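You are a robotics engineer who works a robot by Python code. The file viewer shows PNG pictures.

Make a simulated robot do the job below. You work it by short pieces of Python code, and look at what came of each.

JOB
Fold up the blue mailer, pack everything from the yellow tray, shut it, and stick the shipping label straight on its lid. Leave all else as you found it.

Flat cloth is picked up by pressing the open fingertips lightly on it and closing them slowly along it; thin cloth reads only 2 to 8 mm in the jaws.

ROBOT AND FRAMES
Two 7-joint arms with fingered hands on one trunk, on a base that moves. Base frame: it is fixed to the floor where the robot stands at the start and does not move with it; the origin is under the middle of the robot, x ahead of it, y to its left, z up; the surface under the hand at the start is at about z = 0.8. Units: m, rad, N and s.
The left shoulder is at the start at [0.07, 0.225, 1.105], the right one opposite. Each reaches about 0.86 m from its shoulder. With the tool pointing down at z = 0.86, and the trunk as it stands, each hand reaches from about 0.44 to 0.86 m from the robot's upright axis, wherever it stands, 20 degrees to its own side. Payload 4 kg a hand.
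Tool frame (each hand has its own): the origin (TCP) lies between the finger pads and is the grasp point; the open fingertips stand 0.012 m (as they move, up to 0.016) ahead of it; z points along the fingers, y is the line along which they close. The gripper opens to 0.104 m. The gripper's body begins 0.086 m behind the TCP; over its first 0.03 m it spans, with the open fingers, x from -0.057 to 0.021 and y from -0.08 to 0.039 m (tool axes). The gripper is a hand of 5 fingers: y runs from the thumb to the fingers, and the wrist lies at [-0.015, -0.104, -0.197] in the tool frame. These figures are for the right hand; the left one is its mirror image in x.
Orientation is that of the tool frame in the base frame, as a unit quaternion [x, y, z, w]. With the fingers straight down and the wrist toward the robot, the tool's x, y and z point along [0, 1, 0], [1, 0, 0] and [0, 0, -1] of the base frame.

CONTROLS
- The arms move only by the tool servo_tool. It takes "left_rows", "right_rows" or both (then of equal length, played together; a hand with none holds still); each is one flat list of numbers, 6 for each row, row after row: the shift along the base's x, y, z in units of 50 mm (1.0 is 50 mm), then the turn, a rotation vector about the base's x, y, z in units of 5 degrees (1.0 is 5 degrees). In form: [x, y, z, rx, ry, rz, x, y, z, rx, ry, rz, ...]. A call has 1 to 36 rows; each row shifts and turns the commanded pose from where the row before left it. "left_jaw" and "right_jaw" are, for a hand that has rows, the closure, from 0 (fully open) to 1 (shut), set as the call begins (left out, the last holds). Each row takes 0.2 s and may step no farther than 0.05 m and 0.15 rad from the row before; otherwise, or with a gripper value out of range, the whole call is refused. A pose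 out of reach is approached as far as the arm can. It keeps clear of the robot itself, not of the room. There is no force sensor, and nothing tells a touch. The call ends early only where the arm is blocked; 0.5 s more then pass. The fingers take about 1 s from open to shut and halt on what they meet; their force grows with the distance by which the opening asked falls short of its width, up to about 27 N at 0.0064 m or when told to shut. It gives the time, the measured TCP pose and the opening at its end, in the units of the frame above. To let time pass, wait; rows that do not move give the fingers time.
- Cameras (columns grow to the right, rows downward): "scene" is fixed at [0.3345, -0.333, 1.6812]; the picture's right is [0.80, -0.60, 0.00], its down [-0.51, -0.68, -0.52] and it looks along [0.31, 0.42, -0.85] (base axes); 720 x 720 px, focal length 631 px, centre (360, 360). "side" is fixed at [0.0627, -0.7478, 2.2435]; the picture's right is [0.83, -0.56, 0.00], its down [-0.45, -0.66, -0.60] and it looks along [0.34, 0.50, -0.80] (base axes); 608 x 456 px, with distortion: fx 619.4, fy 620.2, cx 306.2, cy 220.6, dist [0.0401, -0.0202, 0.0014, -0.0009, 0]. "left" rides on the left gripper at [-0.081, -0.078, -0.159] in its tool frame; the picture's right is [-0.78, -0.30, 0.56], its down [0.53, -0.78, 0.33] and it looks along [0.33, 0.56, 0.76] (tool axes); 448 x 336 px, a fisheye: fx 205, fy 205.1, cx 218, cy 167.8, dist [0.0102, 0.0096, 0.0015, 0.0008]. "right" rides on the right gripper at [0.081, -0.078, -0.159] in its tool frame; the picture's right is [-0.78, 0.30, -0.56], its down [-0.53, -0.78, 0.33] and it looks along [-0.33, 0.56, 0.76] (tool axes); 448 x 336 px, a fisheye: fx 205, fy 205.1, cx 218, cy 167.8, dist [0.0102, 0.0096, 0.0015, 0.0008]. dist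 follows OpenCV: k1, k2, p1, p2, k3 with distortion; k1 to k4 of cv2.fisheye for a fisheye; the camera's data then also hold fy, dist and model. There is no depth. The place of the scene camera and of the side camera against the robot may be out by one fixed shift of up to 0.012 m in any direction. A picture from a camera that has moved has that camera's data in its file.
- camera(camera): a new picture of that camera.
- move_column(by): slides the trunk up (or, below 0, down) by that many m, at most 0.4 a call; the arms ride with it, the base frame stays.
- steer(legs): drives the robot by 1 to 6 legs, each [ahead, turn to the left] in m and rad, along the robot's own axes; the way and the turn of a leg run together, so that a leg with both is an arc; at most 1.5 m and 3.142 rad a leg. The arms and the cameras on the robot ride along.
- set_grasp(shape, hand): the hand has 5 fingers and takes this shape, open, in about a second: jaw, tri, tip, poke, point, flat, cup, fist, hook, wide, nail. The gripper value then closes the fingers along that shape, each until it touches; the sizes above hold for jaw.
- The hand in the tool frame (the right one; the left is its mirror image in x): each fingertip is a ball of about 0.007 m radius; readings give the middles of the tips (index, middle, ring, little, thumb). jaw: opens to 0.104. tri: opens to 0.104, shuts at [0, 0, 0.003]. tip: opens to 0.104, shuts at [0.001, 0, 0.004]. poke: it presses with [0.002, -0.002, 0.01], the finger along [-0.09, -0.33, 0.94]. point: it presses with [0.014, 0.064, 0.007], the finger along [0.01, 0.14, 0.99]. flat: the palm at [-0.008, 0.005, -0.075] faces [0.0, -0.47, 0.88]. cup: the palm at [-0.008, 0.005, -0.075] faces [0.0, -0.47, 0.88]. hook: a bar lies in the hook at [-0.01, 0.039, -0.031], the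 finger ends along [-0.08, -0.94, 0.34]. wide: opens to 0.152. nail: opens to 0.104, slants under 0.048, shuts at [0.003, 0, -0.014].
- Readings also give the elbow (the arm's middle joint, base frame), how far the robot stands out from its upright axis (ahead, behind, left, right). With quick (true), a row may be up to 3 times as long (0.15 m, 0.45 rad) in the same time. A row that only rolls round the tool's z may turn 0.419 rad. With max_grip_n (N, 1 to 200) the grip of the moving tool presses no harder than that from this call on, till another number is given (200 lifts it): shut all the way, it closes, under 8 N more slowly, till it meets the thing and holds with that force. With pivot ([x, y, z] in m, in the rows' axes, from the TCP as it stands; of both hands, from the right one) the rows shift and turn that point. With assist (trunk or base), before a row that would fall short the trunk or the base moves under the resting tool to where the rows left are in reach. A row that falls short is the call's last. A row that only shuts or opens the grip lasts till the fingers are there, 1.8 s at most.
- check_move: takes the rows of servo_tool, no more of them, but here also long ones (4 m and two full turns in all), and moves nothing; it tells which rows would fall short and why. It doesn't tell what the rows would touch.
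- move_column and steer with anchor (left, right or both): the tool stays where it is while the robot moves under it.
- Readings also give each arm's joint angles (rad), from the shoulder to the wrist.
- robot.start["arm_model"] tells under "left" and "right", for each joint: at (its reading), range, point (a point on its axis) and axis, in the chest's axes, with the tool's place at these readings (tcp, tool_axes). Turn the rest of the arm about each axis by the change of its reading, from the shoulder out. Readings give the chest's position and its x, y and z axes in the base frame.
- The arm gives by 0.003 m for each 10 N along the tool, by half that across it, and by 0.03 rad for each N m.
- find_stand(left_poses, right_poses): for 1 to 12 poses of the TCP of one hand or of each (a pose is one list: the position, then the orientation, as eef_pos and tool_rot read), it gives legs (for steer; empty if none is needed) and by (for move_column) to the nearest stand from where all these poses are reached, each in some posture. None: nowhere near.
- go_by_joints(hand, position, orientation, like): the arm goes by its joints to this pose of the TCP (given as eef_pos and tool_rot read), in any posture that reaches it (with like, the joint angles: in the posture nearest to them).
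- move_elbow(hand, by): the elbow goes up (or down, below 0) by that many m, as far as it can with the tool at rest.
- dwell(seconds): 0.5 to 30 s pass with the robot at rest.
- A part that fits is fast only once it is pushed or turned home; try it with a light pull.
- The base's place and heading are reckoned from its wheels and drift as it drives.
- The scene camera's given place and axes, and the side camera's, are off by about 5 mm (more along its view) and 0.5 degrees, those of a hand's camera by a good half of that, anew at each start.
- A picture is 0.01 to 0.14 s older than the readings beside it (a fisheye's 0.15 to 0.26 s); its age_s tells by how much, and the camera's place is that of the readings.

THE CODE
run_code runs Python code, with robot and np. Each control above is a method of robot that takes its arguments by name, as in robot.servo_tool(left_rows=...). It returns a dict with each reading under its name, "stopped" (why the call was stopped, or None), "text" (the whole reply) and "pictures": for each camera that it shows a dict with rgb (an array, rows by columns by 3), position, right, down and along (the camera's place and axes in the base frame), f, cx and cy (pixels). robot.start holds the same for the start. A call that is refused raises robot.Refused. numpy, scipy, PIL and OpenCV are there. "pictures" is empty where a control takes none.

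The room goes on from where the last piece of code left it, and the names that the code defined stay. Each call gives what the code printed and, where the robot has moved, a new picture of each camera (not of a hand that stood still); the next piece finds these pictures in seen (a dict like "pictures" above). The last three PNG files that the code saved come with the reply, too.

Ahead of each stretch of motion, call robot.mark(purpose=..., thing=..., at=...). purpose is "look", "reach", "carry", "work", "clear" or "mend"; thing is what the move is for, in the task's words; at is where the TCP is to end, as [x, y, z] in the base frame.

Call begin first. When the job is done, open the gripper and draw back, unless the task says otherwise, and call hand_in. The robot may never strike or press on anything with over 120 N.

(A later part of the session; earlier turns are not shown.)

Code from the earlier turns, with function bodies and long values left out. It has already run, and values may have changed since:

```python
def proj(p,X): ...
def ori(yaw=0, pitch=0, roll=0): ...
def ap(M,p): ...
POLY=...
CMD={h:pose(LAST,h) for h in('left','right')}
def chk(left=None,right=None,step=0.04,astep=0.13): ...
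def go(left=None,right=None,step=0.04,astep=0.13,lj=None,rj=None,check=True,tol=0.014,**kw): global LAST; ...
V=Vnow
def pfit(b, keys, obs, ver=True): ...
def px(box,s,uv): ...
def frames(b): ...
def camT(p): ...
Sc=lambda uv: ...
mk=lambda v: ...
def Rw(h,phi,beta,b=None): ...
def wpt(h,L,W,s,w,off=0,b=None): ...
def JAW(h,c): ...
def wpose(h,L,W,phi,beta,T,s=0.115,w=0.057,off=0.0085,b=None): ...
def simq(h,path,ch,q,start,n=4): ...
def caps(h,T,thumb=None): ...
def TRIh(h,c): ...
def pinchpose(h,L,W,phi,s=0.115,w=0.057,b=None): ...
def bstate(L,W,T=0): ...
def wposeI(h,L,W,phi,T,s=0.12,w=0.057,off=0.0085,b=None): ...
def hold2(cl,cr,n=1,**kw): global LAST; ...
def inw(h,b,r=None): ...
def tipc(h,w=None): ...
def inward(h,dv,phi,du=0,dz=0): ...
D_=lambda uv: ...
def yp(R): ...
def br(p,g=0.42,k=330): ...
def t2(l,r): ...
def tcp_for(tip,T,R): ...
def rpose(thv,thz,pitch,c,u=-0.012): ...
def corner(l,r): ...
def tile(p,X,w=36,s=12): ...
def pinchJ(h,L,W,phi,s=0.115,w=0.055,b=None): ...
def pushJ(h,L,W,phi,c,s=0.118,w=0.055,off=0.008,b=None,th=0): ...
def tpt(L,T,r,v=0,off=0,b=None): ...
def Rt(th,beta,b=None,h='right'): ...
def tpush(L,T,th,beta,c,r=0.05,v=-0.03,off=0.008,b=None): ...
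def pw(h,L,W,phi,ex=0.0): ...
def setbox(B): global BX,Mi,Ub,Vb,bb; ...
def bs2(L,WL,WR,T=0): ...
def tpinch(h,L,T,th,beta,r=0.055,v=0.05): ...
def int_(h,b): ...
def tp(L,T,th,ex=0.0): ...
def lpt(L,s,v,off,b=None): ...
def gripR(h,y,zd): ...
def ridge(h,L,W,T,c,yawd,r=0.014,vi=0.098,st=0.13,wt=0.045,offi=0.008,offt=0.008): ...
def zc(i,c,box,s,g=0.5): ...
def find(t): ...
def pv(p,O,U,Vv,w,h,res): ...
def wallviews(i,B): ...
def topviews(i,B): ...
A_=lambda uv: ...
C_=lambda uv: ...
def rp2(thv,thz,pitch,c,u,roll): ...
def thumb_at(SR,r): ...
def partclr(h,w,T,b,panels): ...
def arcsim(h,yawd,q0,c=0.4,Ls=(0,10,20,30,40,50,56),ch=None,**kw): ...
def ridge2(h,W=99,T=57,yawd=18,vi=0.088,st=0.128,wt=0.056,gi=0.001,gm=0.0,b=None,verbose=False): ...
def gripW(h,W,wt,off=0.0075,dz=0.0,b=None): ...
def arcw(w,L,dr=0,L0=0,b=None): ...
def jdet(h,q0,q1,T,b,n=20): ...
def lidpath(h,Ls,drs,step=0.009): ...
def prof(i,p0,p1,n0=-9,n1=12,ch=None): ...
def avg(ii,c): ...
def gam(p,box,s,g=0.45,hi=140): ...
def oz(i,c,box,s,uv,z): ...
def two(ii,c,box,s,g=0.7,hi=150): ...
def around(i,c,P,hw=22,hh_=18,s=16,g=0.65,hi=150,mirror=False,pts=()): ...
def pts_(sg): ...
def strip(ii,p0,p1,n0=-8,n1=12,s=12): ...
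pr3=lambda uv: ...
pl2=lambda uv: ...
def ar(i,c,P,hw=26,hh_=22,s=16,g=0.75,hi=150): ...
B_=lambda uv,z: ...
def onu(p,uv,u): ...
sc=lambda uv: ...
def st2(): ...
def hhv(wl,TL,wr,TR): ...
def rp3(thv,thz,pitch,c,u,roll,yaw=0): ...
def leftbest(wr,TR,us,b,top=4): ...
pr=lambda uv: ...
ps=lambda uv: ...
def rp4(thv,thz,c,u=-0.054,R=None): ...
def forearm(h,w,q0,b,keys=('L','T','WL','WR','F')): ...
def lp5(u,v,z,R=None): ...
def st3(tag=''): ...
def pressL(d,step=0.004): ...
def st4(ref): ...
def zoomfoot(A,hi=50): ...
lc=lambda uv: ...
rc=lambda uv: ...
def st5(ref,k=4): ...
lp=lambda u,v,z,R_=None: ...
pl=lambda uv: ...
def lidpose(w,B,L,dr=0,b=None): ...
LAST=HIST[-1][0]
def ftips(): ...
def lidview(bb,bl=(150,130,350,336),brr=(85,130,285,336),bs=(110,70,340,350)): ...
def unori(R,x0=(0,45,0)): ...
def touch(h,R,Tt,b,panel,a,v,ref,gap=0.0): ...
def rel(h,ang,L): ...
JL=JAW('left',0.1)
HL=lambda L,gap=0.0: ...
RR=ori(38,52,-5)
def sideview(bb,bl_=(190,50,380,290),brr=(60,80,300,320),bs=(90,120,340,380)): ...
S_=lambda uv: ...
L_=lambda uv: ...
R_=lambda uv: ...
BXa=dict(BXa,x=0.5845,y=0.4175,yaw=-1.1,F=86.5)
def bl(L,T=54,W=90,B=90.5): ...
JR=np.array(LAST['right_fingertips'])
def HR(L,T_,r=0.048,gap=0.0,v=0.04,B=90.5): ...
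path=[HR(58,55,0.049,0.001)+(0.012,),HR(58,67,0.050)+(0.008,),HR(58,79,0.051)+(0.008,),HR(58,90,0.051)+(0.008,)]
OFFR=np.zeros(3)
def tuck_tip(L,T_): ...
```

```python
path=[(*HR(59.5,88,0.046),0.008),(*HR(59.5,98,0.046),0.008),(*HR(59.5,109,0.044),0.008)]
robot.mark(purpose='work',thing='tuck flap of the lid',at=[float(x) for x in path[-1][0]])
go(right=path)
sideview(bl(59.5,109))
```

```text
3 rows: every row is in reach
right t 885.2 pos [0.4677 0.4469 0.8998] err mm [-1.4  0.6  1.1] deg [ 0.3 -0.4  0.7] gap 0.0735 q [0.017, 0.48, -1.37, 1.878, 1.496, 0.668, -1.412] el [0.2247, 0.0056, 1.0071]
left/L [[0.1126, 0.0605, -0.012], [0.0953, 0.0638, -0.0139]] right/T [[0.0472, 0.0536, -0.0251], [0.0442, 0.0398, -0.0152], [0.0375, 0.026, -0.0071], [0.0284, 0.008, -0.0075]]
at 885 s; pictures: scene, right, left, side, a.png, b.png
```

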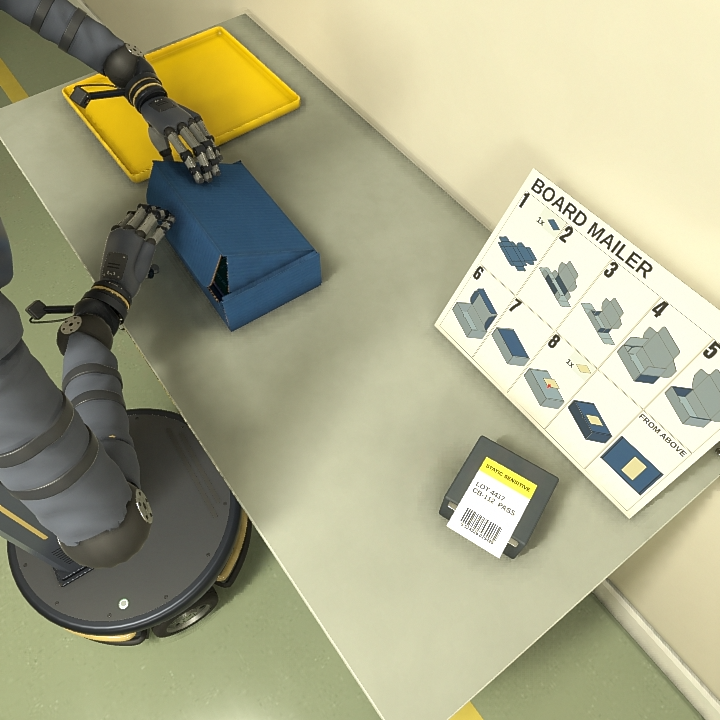

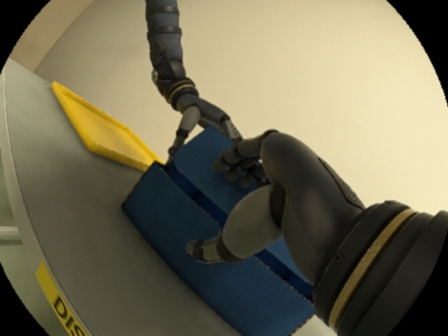

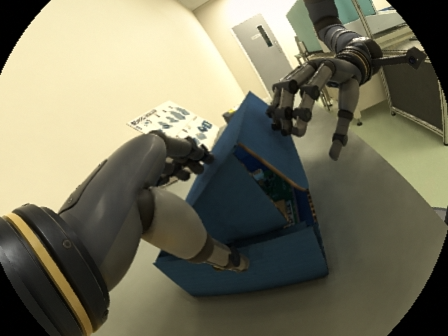

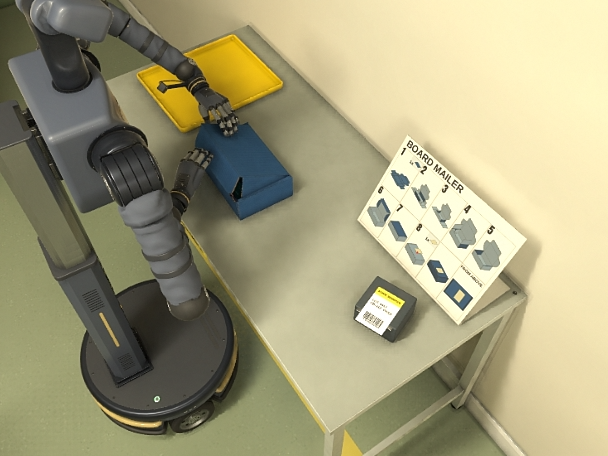

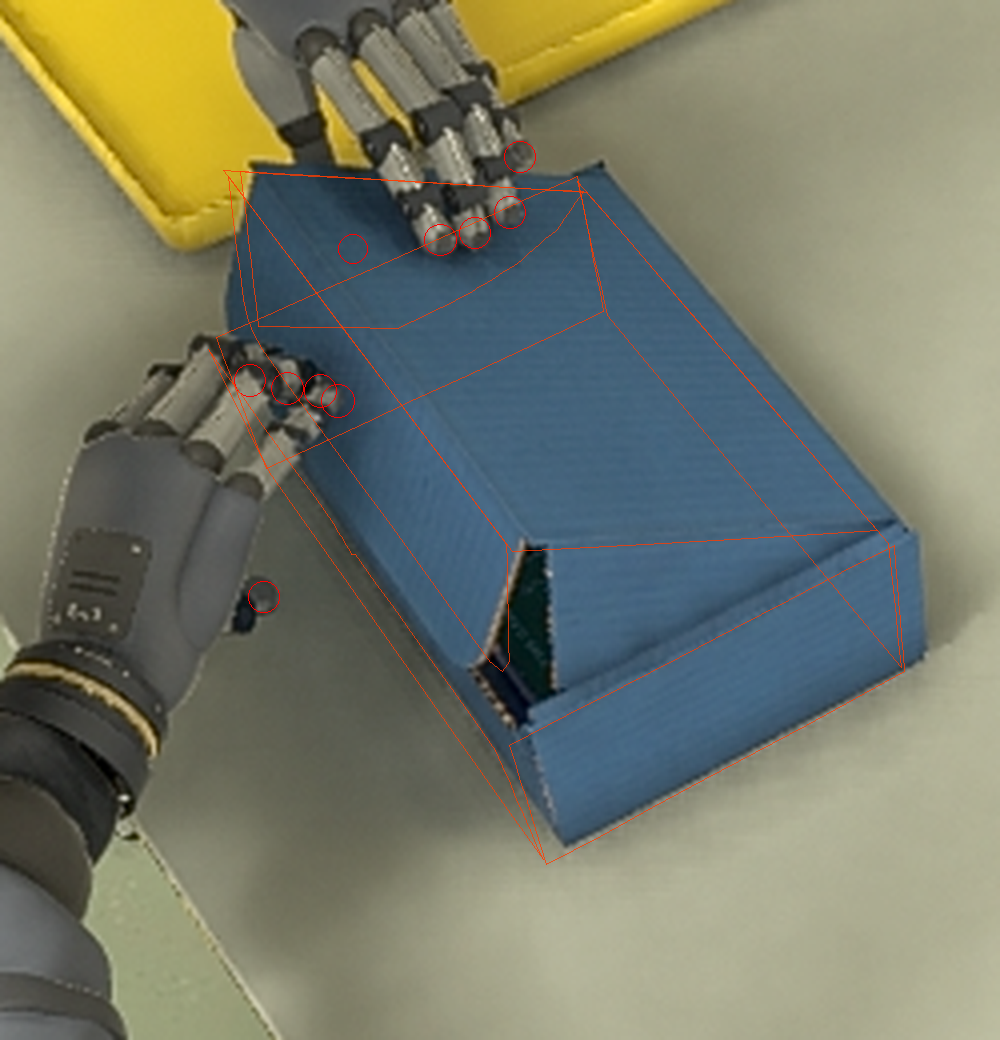

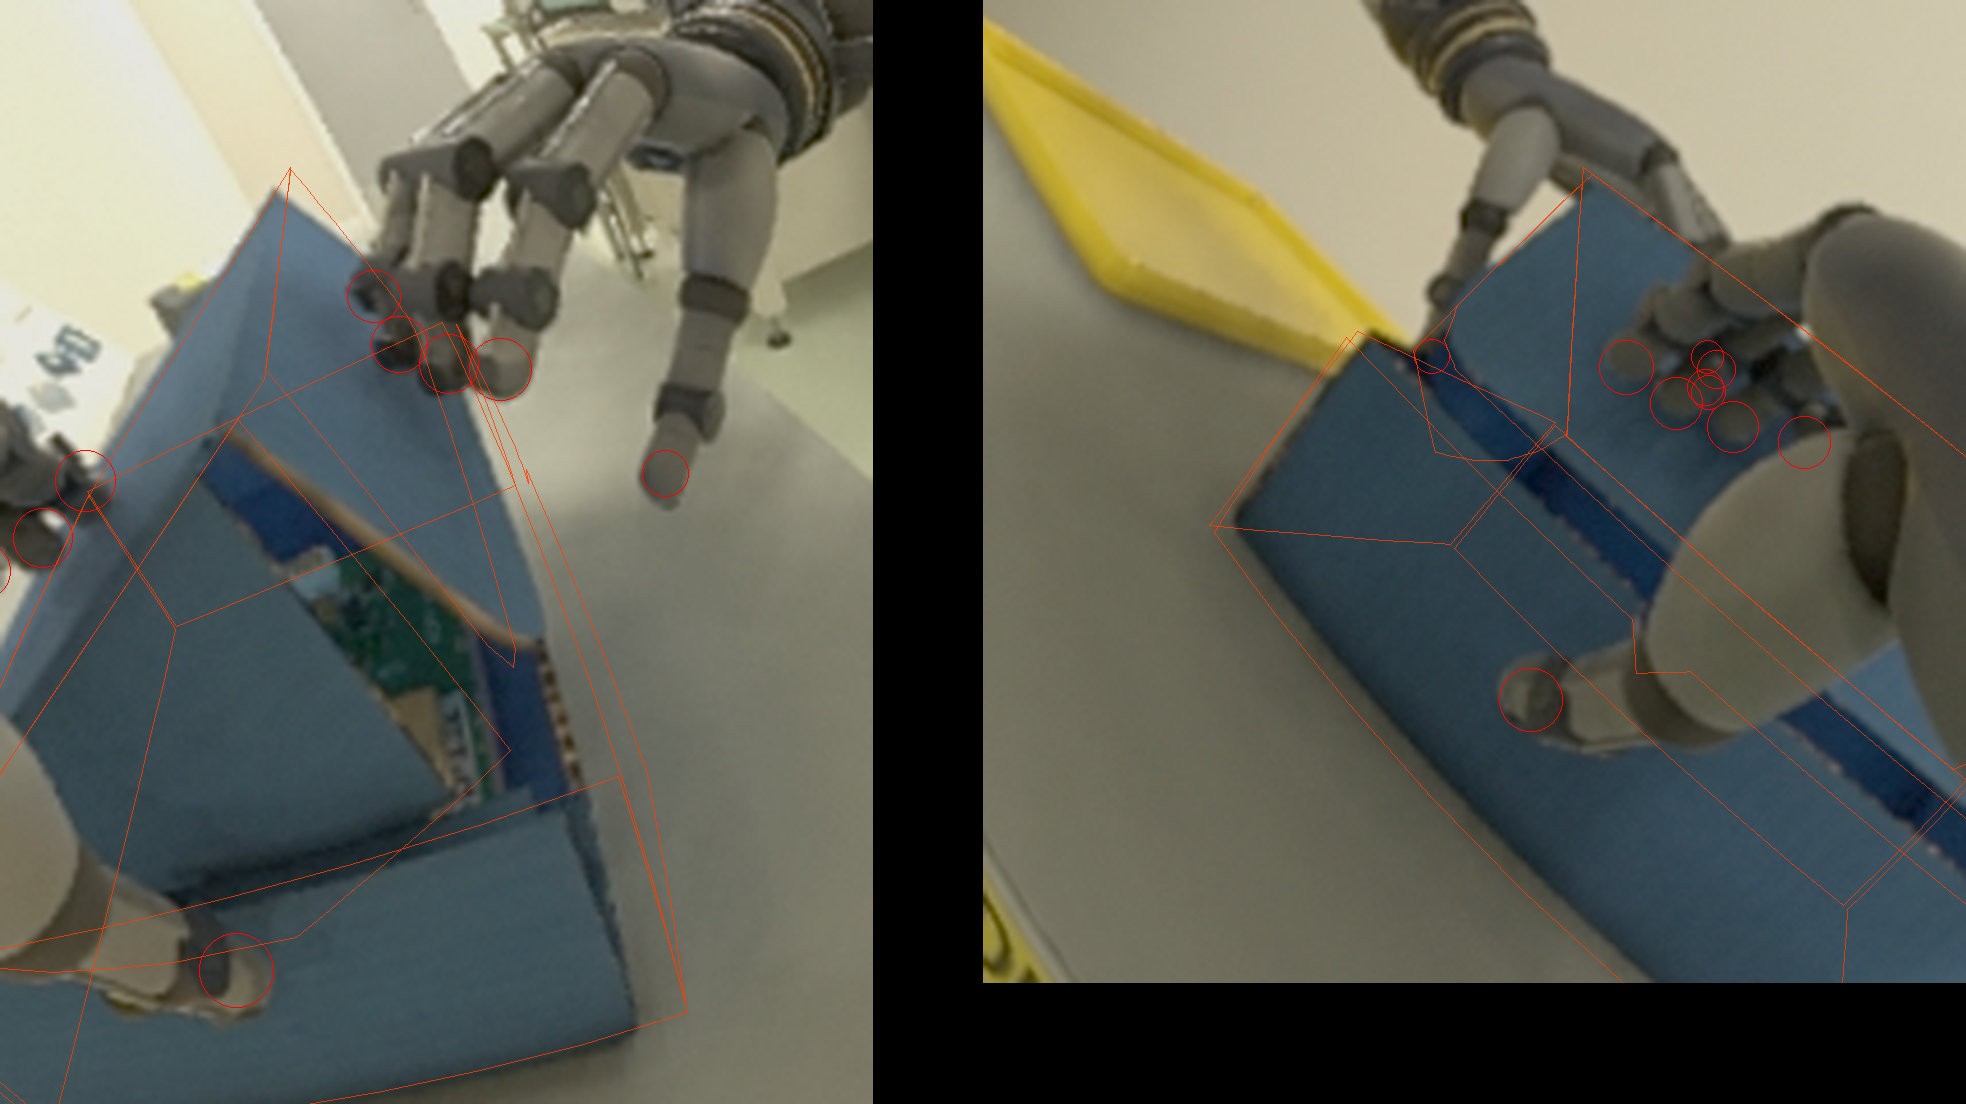

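```python
print(POLY['floor'] if 'floor' in POLY else None, POLY['SR'])
b0=bl(59.5,92)
G=frames(bl(59.5,109))
for nm,p,uv in [('SRfb','SR',POLY['SR'][0]),('SR1','SR',POLY['SR'][1]),('SR2','SR',POLY['SR'][2]),('SR3','SR',POLY['SR'][3])]:
    print(nm,uv,(np.array(proj(V['scene'],ap(G[p],(*uv,0)))).ravel()[:2]-(90,120))*4)
```

```text
[(-0.0896, -0.1345), (0.0896, -0.1345), (0.0896, 0.1345), (-0.0896, 0.1345)] [(-0.0896, 0), (-0.0896, -0.0845), (0.0896, -0.0845), (0.0896, 0)]
SRfb (-0.0896, 0) [544.8466 862.7966]
SR1 (-0.0896, -0.0845) [507.4138 743.3934]
SR2 (0.0896, -0.0845) [892.1968 543.4777]
SR3 (0.0896, 0) [902.9183 669.9717]
at 885 s; pictures: none, as the robot has not moved
```

```python
so=(90,120); lo=(190,50)
obs=[('scene','SR',(-0.0896,0),px(so,4,(566,846))),('scene','SR',(0.0896,0),px(so,4,(927,657))),
     ('scene','L',(0.1764,-0.123),px(so,4,(527,541))),('scene','L',(0.1764,0.123),px(so,4,(250,162))),
     ('left','SL',(-0.0896,0),px(lo,4.6,(636,1031))),('left','L',(0.1764,-0.123),px(lo,4.6,(275,190))),
     ('left','L',(0.1764,0.123),px(lo,4.6,(228,432))),('left','T',(0.073,0.113),px(lo,4.6,(538,643)))]
b1=pfit(b0,['x','y','yaw','L','T'],obs)
BXa.update(x=b1['x'],y=b1['y'],yaw=b1['yaw'])
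sideview(b1); print(tuck_tip(b1['L'],b1['T'])[0])
```

```text
{'x': 0.5958, 'y': 0.4182, 'yaw': -1.2186, 'L': 60.7932, 'T': 94.4086} [ 0.6  1.2 -0.6  0.7  1.9  1.1 -0.8  1.2  1.2  0.1 -0.1 -0.7 -2.2 -0.5  1.6  1.9]
left/L [[0.1223, 0.0595, -0.0091], [0.105, 0.0628, -0.0106]] right/T [[0.0524, 0.0525, -0.0236], [0.0472, 0.0387, -0.0146], [0.0388, 0.0249, -0.0082], [0.0301, 0.0069, -0.0106]]
[-0.0975  0.      0.0978]
at 885 s; pictures: scene, side, a.png, b.png
```

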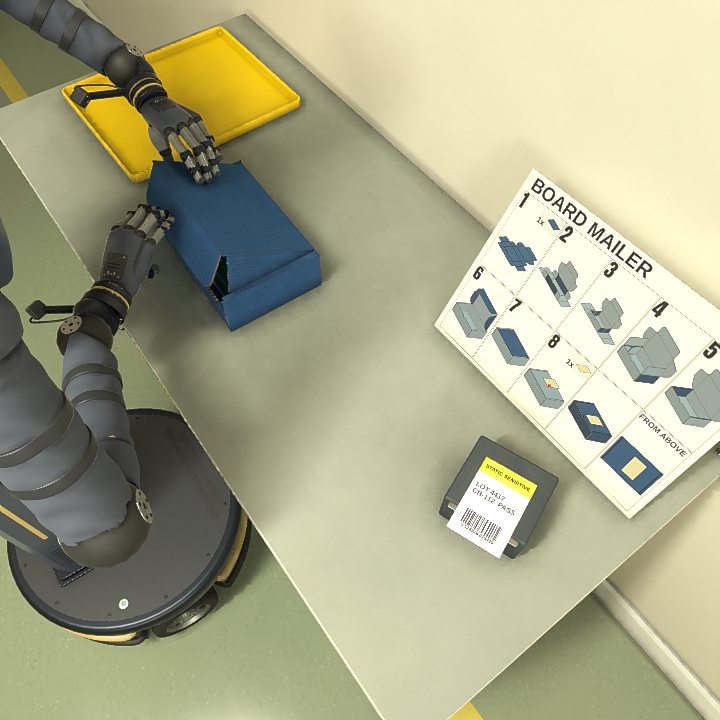

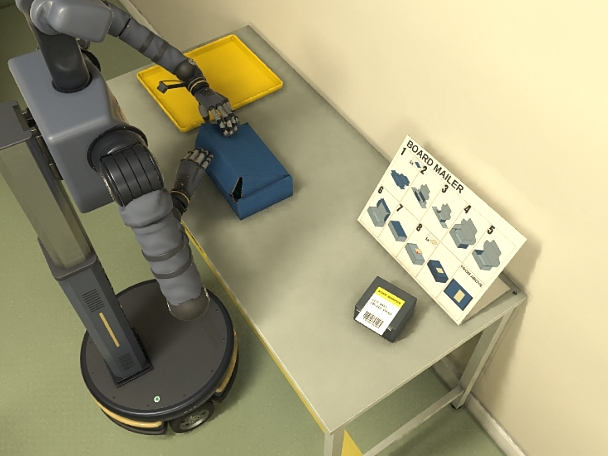

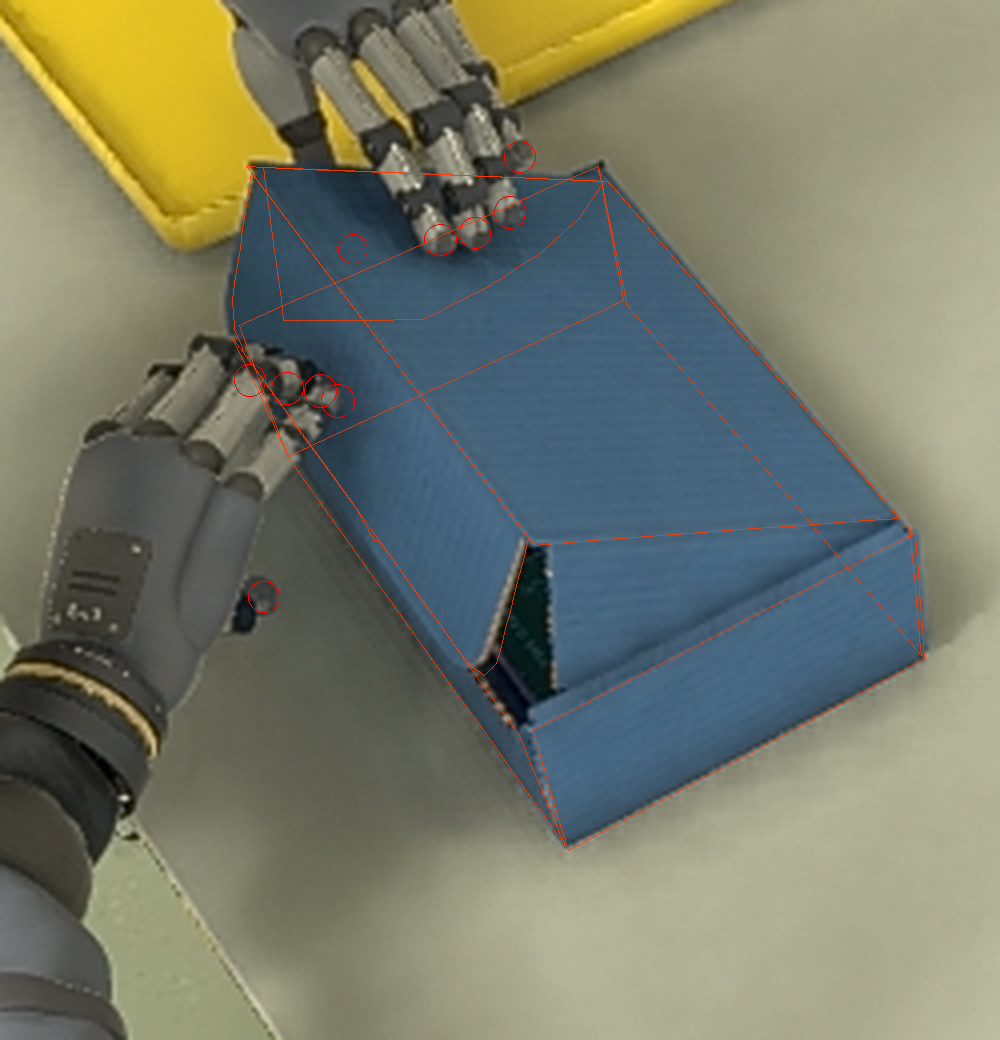

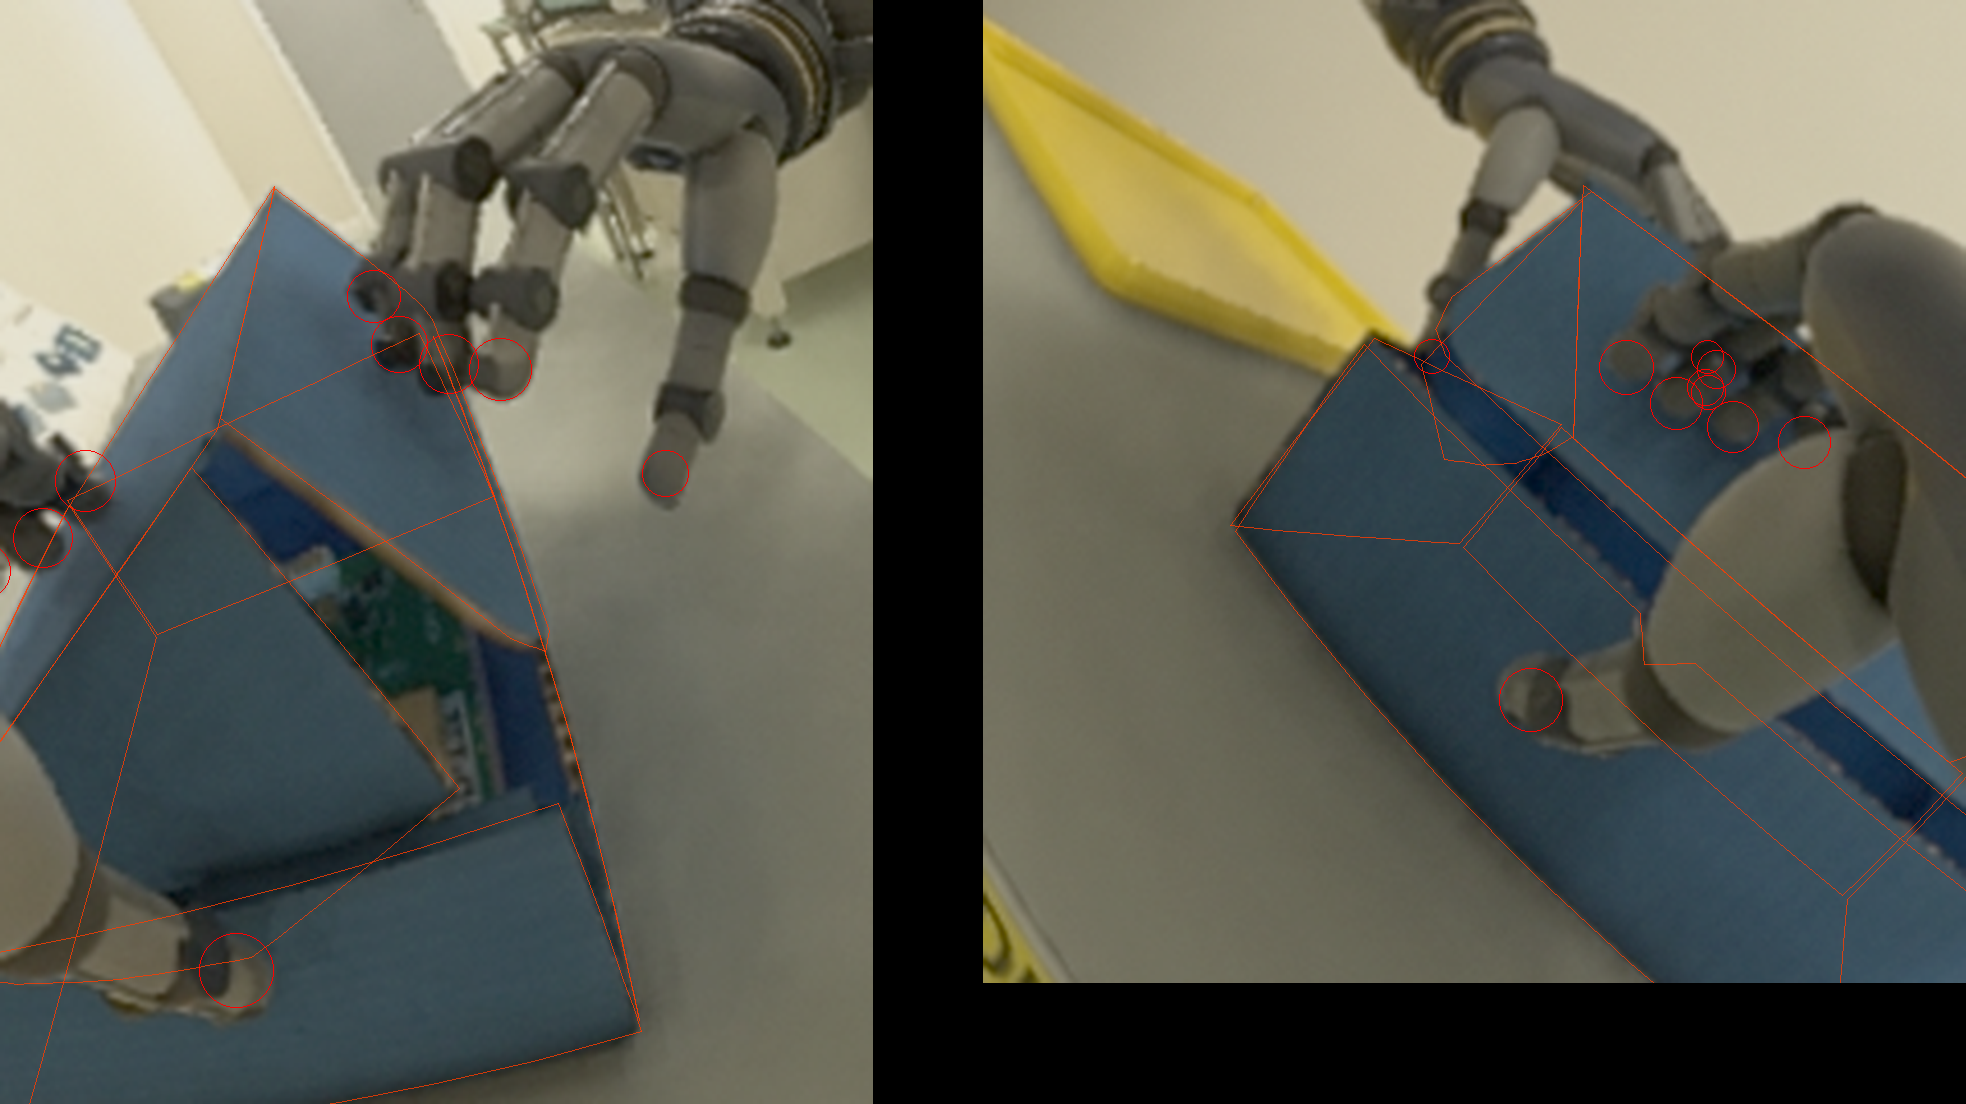

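```python
RR0=RR
def HR2(L,T_,r,gap=0.0,v=0.025,R=None):
    return touch('right',RR if R is None else R,JR,bl(L,T_),'T',r,v,2,gap)
R33=ori(33,52,-3)
seq=[(60,78,0.040,0,RR),(59.5,62,0.042,0,RR),(59.5,48,0.050,0.003,R33),(59.5,47,0.068,0.002,R33),(59.5,62,0.067,0,R33),(59.5,76,0.065,0,R33),(59.5,90,0.063,0,R33),(59.5,100,0.061,0,R33),(59.5,110,0.059,0,R33)]
path=[]
for L,T_,r,g,R in seq:
    w=HR2(L,T_,r,g,R=R); path.append((*w,0.012)); G=frames(bl(L,T_))
    Tp=w[0]+JR@w[1].T
    print(T_,np.round(w[0],4),np.round(ap(np.linalg.inv(G['T']),Tp)[:4][:,[0,2]],4).tolist(),np.round(ap(np.linalg.inv(G['floor']),Tp)[:,[0,2]],3).tolist()[2::2])
print(HL(57.3)[0],CMD['left'][0])
chk(left=[HL(57.3)],right=path)
```

```text
78 [0.4626 0.4484 0.9103] [[0.0557, -0.0183], [0.0476, -0.0125], [0.04, -0.008], [0.0311, -0.0137]] [[-0.097, 0.146], [-0.151, 0.072]]
62 [0.456  0.4485 0.9208] [[0.06, -0.0134], [0.0506, -0.0102], [0.042, -0.008], [0.0351, -0.016]] [[-0.104, 0.156], [-0.157, 0.083]]
48 [0.4446 0.453  0.9322] [[0.066, -0.0123], [0.0574, -0.0112], [0.05, -0.011], [0.0466, -0.0203]] [[-0.115, 0.167], [-0.171, 0.094]]
47 [0.4277 0.4533 0.9268] [[0.0841, -0.011], [0.0754, -0.0101], [0.068, -0.01], [0.0648, -0.0194]] [[-0.132, 0.161], [-0.188, 0.089]]
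62 [0.4345 0.4532 0.9084] [[0.0823, -0.0131], [0.0741, -0.01], [0.067, -0.008], [0.0615, -0.0163]] [[-0.125, 0.143], [-0.181, 0.07]]
76 [0.4447 0.453  0.8959] [[0.0786, -0.0166], [0.0714, -0.0117], [0.065, -0.008], [0.0576, -0.0147]] [[-0.115, 0.13], [-0.171, 0.058]]
90 [0.4572 0.4527 0.8866] [[0.0741, -0.0197], [0.0683, -0.0131], [0.063, -0.008], [0.0542, -0.0127]] [[-0.102, 0.121], [-0.158, 0.048]]
100 [0.4672 0.4525 0.8826] [[0.0699, -0.0214], [0.0654, -0.0139], [0.061, -0.008], [0.0516, -0.0111]] [[-0.092, 0.117], [-0.148, 0.044]]
110 [0.4775 0.4523 0.8804] [[0.0654, -0.0228], [0.0623, -0.0146], [0.059, -0.008], [0.0492, -0.0094]] [[-0.082, 0.115], [-0.138, 0.042]]
[0.5968 0.524  0.9197] [0.5809 0.5254 0.9174]
16 rows: every row is in reach
at 885 s; pictures: scene, side
```

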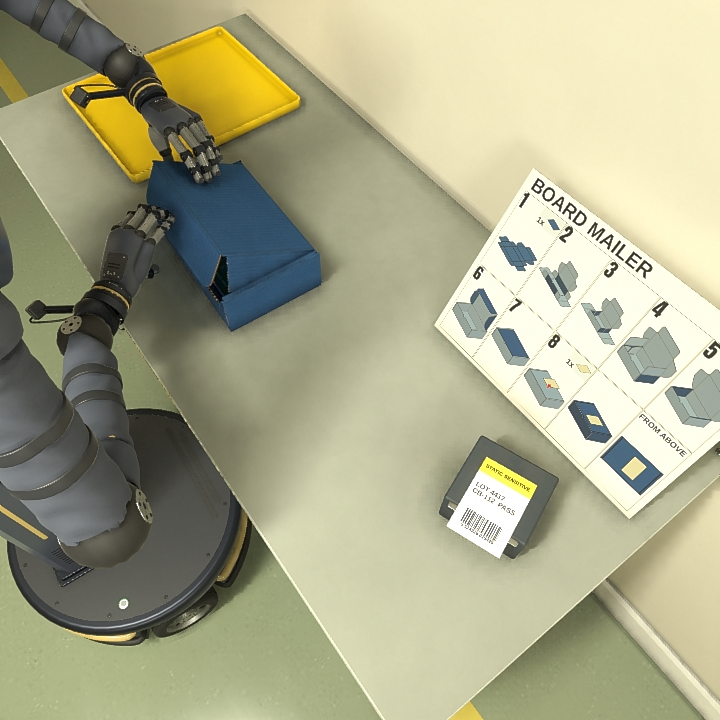

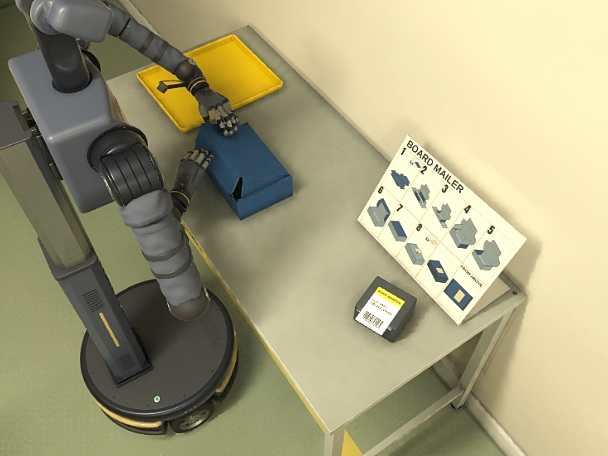

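```python
pl=[(*HL(60.0),0.012),(*HL(58.8),0.012)]
pl[0]=((CMD['left'][0]+pl[1][0])/2,pl[1][1],0.012)
robot.mark(purpose='work',thing='tuck flap of the lid',at=[float(x) for x in path[-1][0]])
go(left=pl,right=path[:-2]+[(*w[:2],0.007) for w in path[-2:]])
sideview(bl(59.5,110))
```

```text
18 rows: every row is in reach
left t 889.6 pos [0.5955 0.5239 0.9196] err mm [ 0.4 -0.2  2.2] deg [-0.1  0.2  0.5] gap 0.093 q [1.056, 1.054, -1.822, 1.562, -0.063, 0.799, 1.056] el [0.4132, 0.8602, 1.2165]
right t 889.6 pos [0.478  0.4521 0.8783] err mm [ 0.5 -0.2 -2.1] deg [-0.2 -0.3  0.5] gap 0.0735 q [-0.002, 0.407, -1.358, 1.772, 1.456, 0.744, -1.349] el [0.2233, 0.0297, 0.9995]
left/L [[0.1083, 0.0588, -0.0099], [0.0922, 0.0621, -0.0157]] right/T [[0.0645, 0.0557, -0.0232], [0.0619, 0.0419, -0.0142], [0.0587, 0.027, -0.0074], [0.0478, 0.009, -0.0089]]
at 890 s; pictures: scene, right, left, side, a.png, b.png
```

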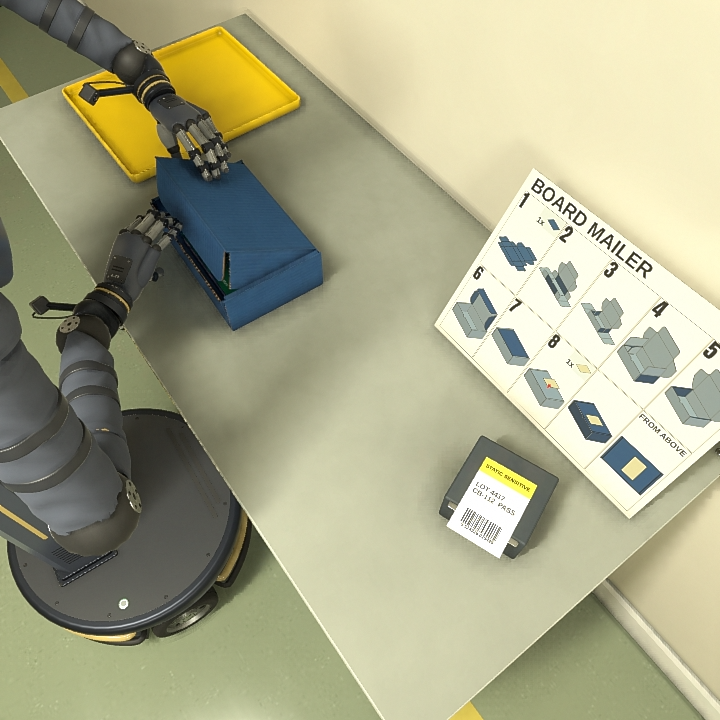

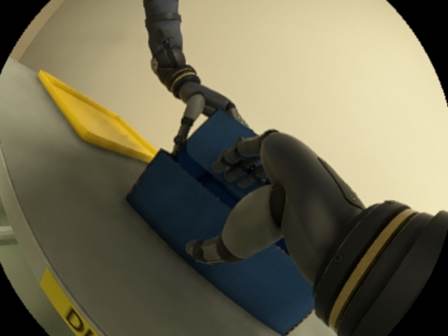

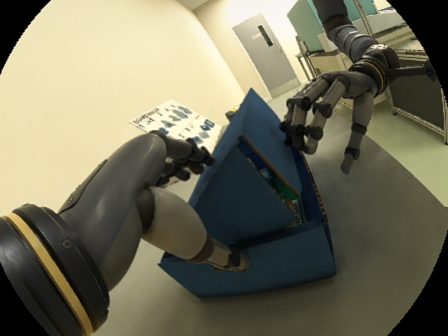

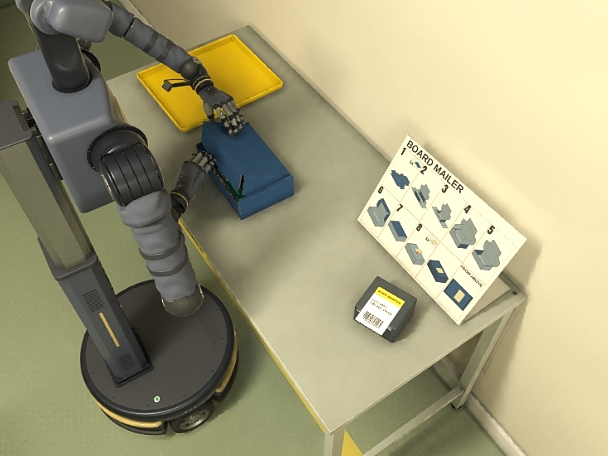

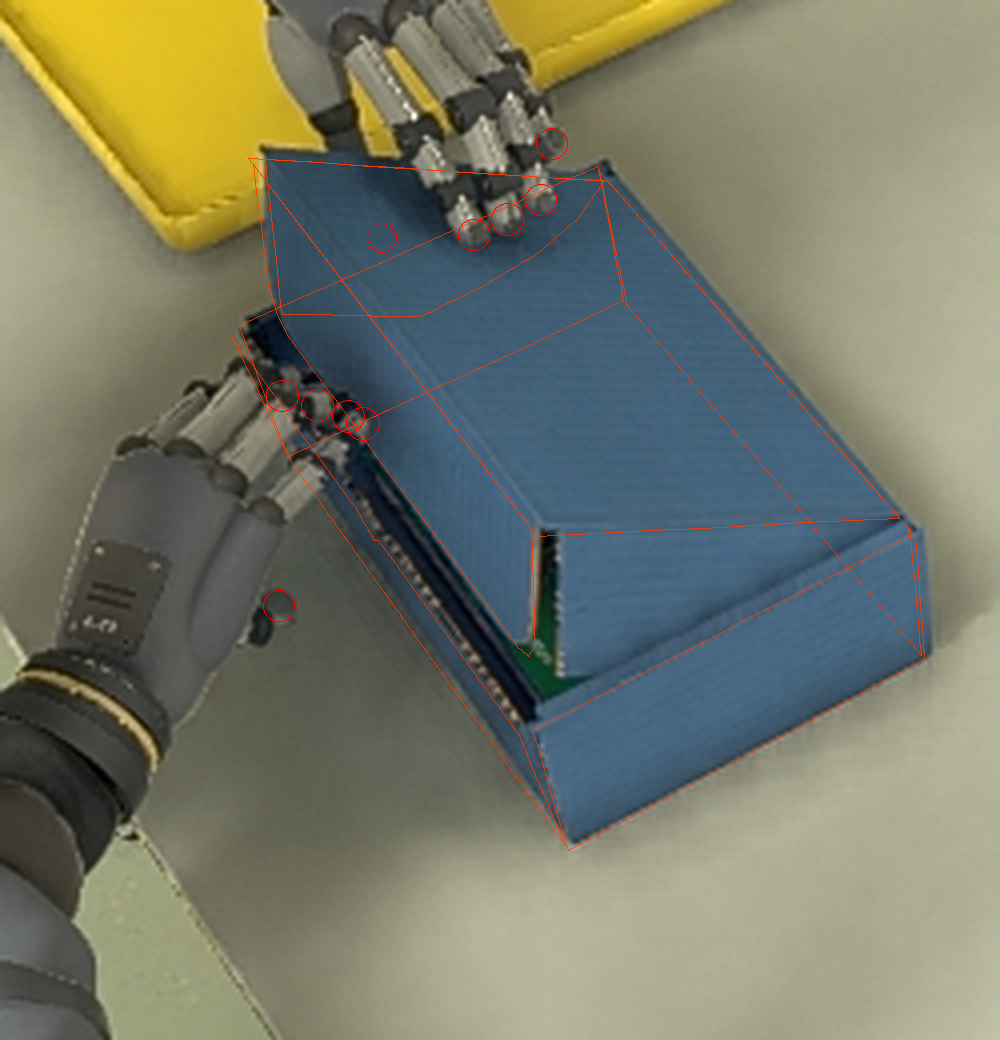

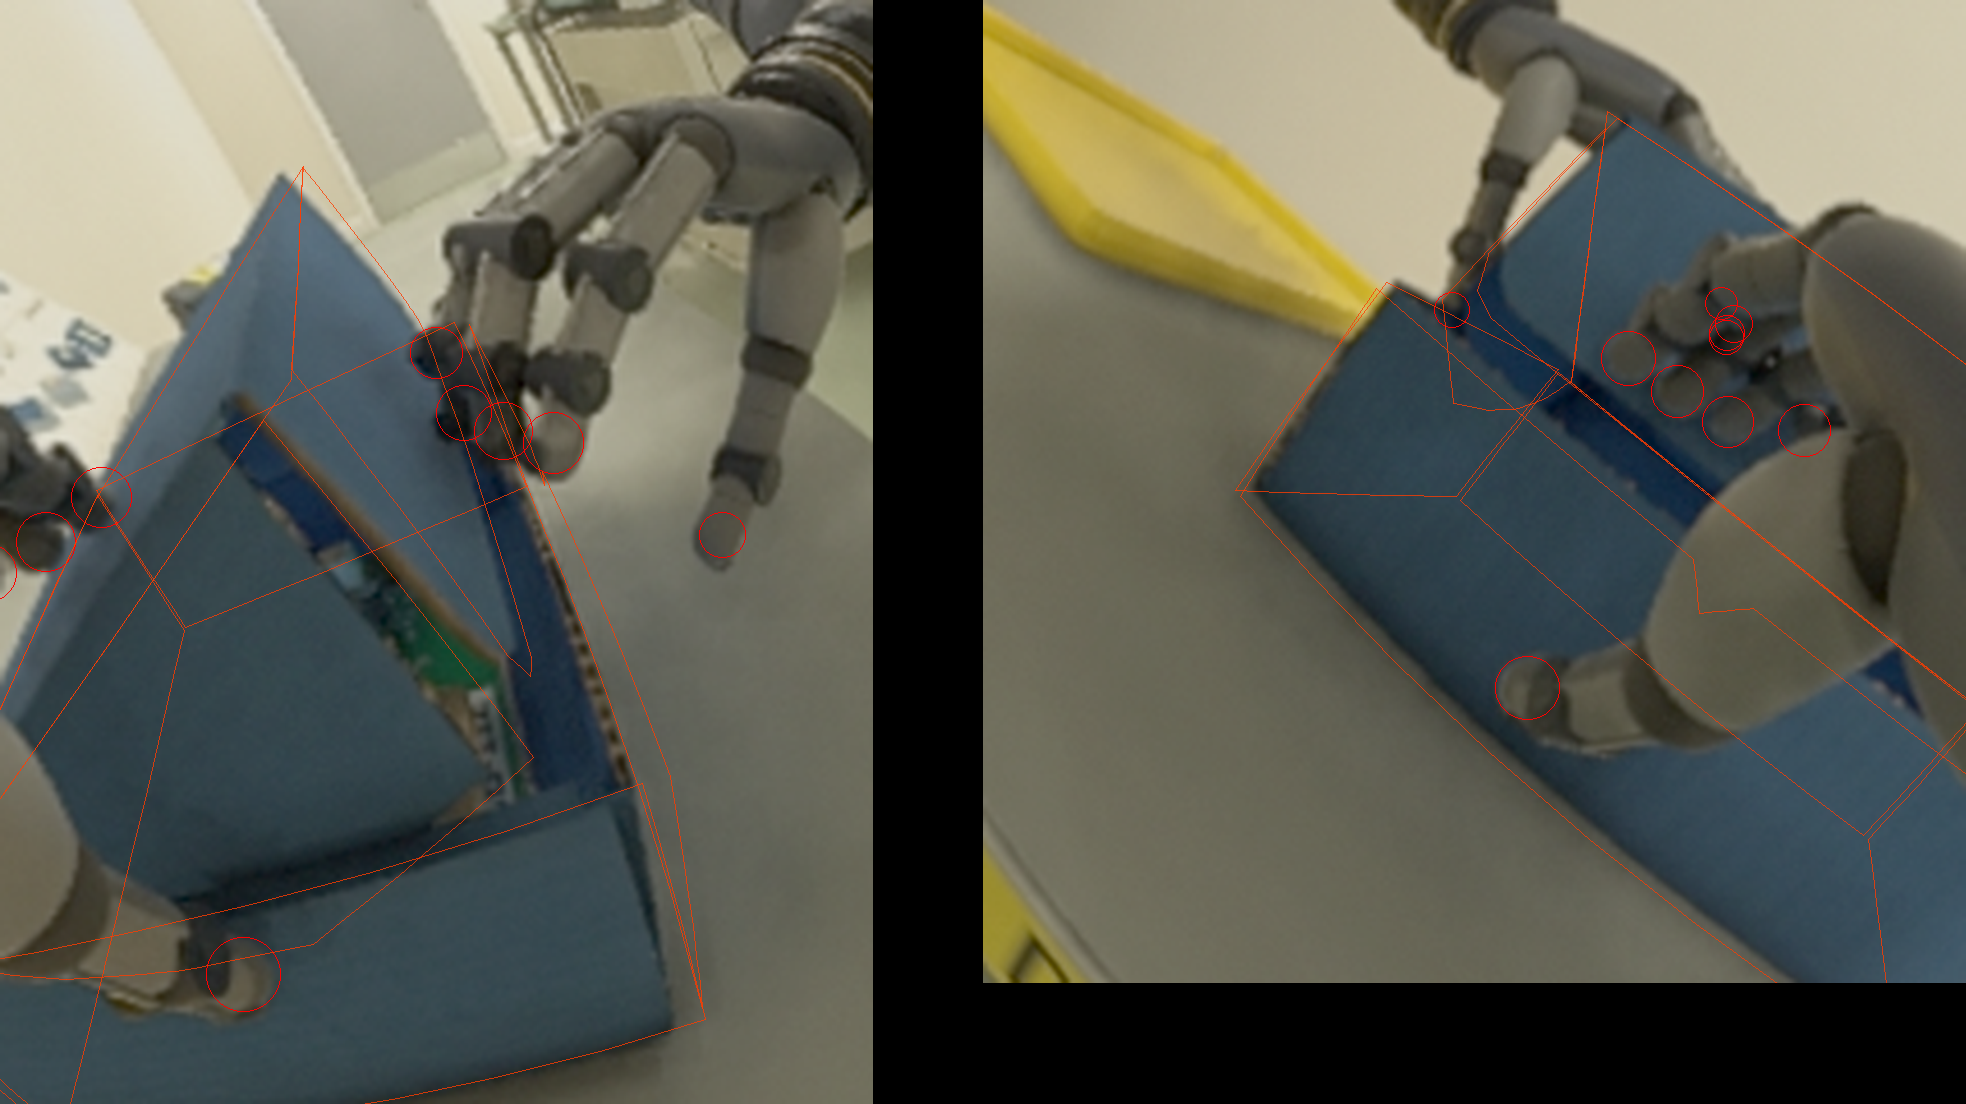

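```python
obs=[('scene','SR',(-0.0896,0),px(so,4,(572,843))),('scene','SR',(0.0896,0),px(so,4,(931,654))),
     ('scene','L',(0.1764,-0.123),px(so,4,(541,528))),('scene','L',(0.1764,0.123),px(so,4,(263,148))),
     ('scene','T',(0.073,-0.113),px(so,4,(529,640)))]
b1=pfit(bl(59,108),['x','y','yaw','L','T'],obs)
BXa.update(x=b1['x'],y=b1['y'],yaw=b1['yaw'])
G=frames(b1); F=ftips(); print(ap(np.linalg.inv(G['T']),F['right'][2]),ap(np.linalg.inv(G['L']),F['left'][0]),tuck_tip(b1['L'],b1['T'])[0])
pr=[];pl=[]
for L,T_,r in [(61.5,109,0.060),(64.5,107,0.057),(67.5,105,0.048),(70.5,102,0.039)]:
    w=HR2(L,T_,r,R=R33); pr.append((*w,0.006)); wl=HL(L-0.3); pl.append((*wl,0.006)); M=np.linalg.inv(frames(bl(L,T_))['floor'])
    print(L,np.round(tuck_tip(L,T_)[0],4),np.round(w[0],4),np.round(ap(M,w[0]+JR@w[1].T)[:,[0,2]],3).tolist(),np.round(wl[0],4),np.round(ap(M,wl[0]+JL@wl[1].T)[4],3))
print(CMD['right'][0],CMD['left'][0]); chk(left=pl,right=pr)
```

```text
{'x': 0.6013, 'y': 0.4205, 'yaw': -2.1472, 'L': 59.3611, 'T': 109.4097} [-0.2 -0.6 -0.3  0.2  0.2 -0.5 -0.2 -0.6  0.5  1.5]
[ 0.0603  0.0232 -0.0126] [ 0.1139  0.0563 -0.0064] [-0.078   0.      0.0962]
61.5 [-0.0789  0.      0.0901] [0.4813 0.456  0.8737] [[-0.1, 0.104], [-0.092, 0.106], [-0.084, 0.108], [-0.084, 0.118], [-0.14, 0.036]] [0.5991 0.5264 0.9137] [-0.016  0.149  0.08 ]
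64.5 [-0.0817  0.      0.0816] [0.4786 0.4561 0.8682] [[-0.103, 0.099], [-0.094, 0.1], [-0.087, 0.103], [-0.086, 0.112], [-0.143, 0.03]] [0.5962 0.5265 0.9088] [-0.019  0.149  0.075]
67.5 [-0.0841  0.      0.073 ] [0.477  0.4561 0.8684] [[-0.105, 0.099], [-0.096, 0.101], [-0.088, 0.103], [-0.088, 0.113], [-0.144, 0.03]] [0.5936 0.5266 0.9038] [-0.022  0.149  0.07 ]
70.5 [-0.0873  0.      0.0643] [0.4749 0.4562 0.8686] [[-0.107, 0.099], [-0.098, 0.101], [-0.091, 0.103], [-0.09, 0.113], [-0.146, 0.031]] [0.5912 0.5267 0.8987] [-0.024  0.149  0.065]
[0.4775 0.4523 0.8804] [0.5951 0.5241 0.9174]
6 rows: every row is in reach
at 890 s; pictures: scene, side
```

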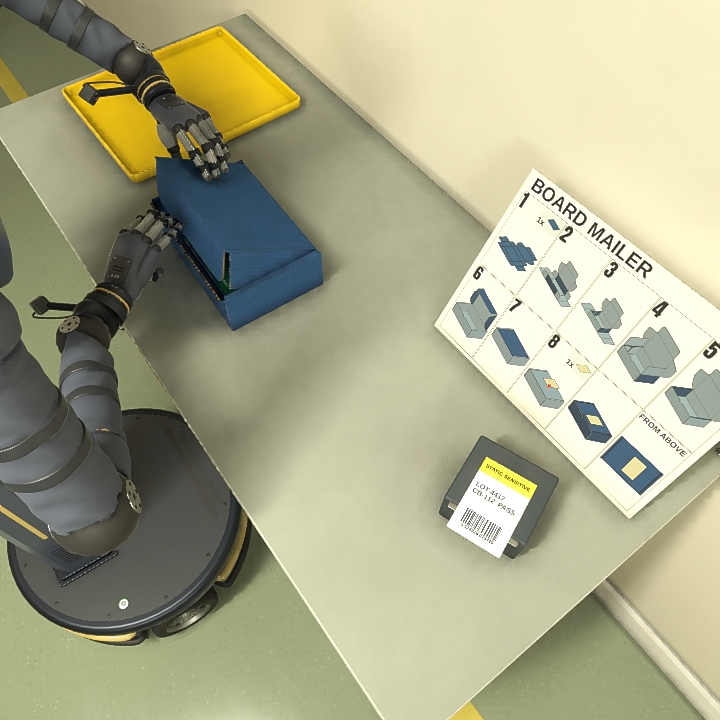

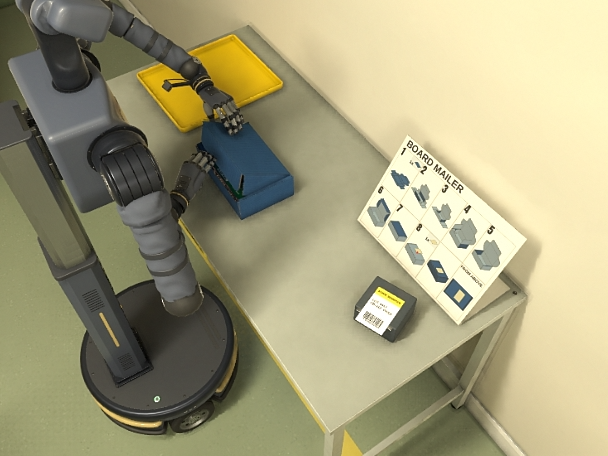

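```python
offr=CMD['right'][0]-HR2(59.4,109.4,0.0603,R=R33)[0]; offl=CMD['left'][0]-HL(59.0)[0]
print(offr,offl)
offr[2]=min(offr[2],0); offl[2]=min(offl[2],0); offr[0]*=0.6
pr=[(w[0]+offr-np.array([0,0,0.001*min(i,2)]),w[1],0.005) for i,w in enumerate(pr)]; pl=[(w[0]+offl,w[1],0.005) for w in pl]
robot.mark(purpose='work',thing='lid of the mailer',at=[float(x) for x in pl[-1][0]])
go(left=pl,right=pr)
sideview(bl(70,102))
```

```text
[-0.0052 -0.0036  0.0008] [-0.0063 -0.0023  0.0003]
8 rows: every row is in reach
left t 891.7 pos [0.5849 0.5238 0.9005] err mm [ 0.1 -0.6  1.8] deg [-0.4  0.2  0.9] gap 0.0928 q [1.0, 1.045, -1.81, 1.545, -0.044, 0.799, 1.002] el [0.4124, 0.8587, 1.21]
right t 891.7 pos [0.472  0.4521 0.8655] err mm [ 0.2 -0.5 -1.1] deg [-0.1 -0.2  0.5] gap 0.0735 q [-0.003, 0.398, -1.374, 1.724, 1.414, 0.763, -1.297] el [0.2218, 0.0323, 0.9978]
left/L [[0.1142, 0.0569, -0.007], [0.0979, 0.0595, -0.0085]] right/T [[0.0481, 0.0514, -0.0269], [0.0457, 0.0378, -0.0166], [0.0419, 0.023, -0.0105], [0.0319, 0.005, -0.0111]]
at 892 s; pictures: scene, right, left, side, a.png, b.png
```

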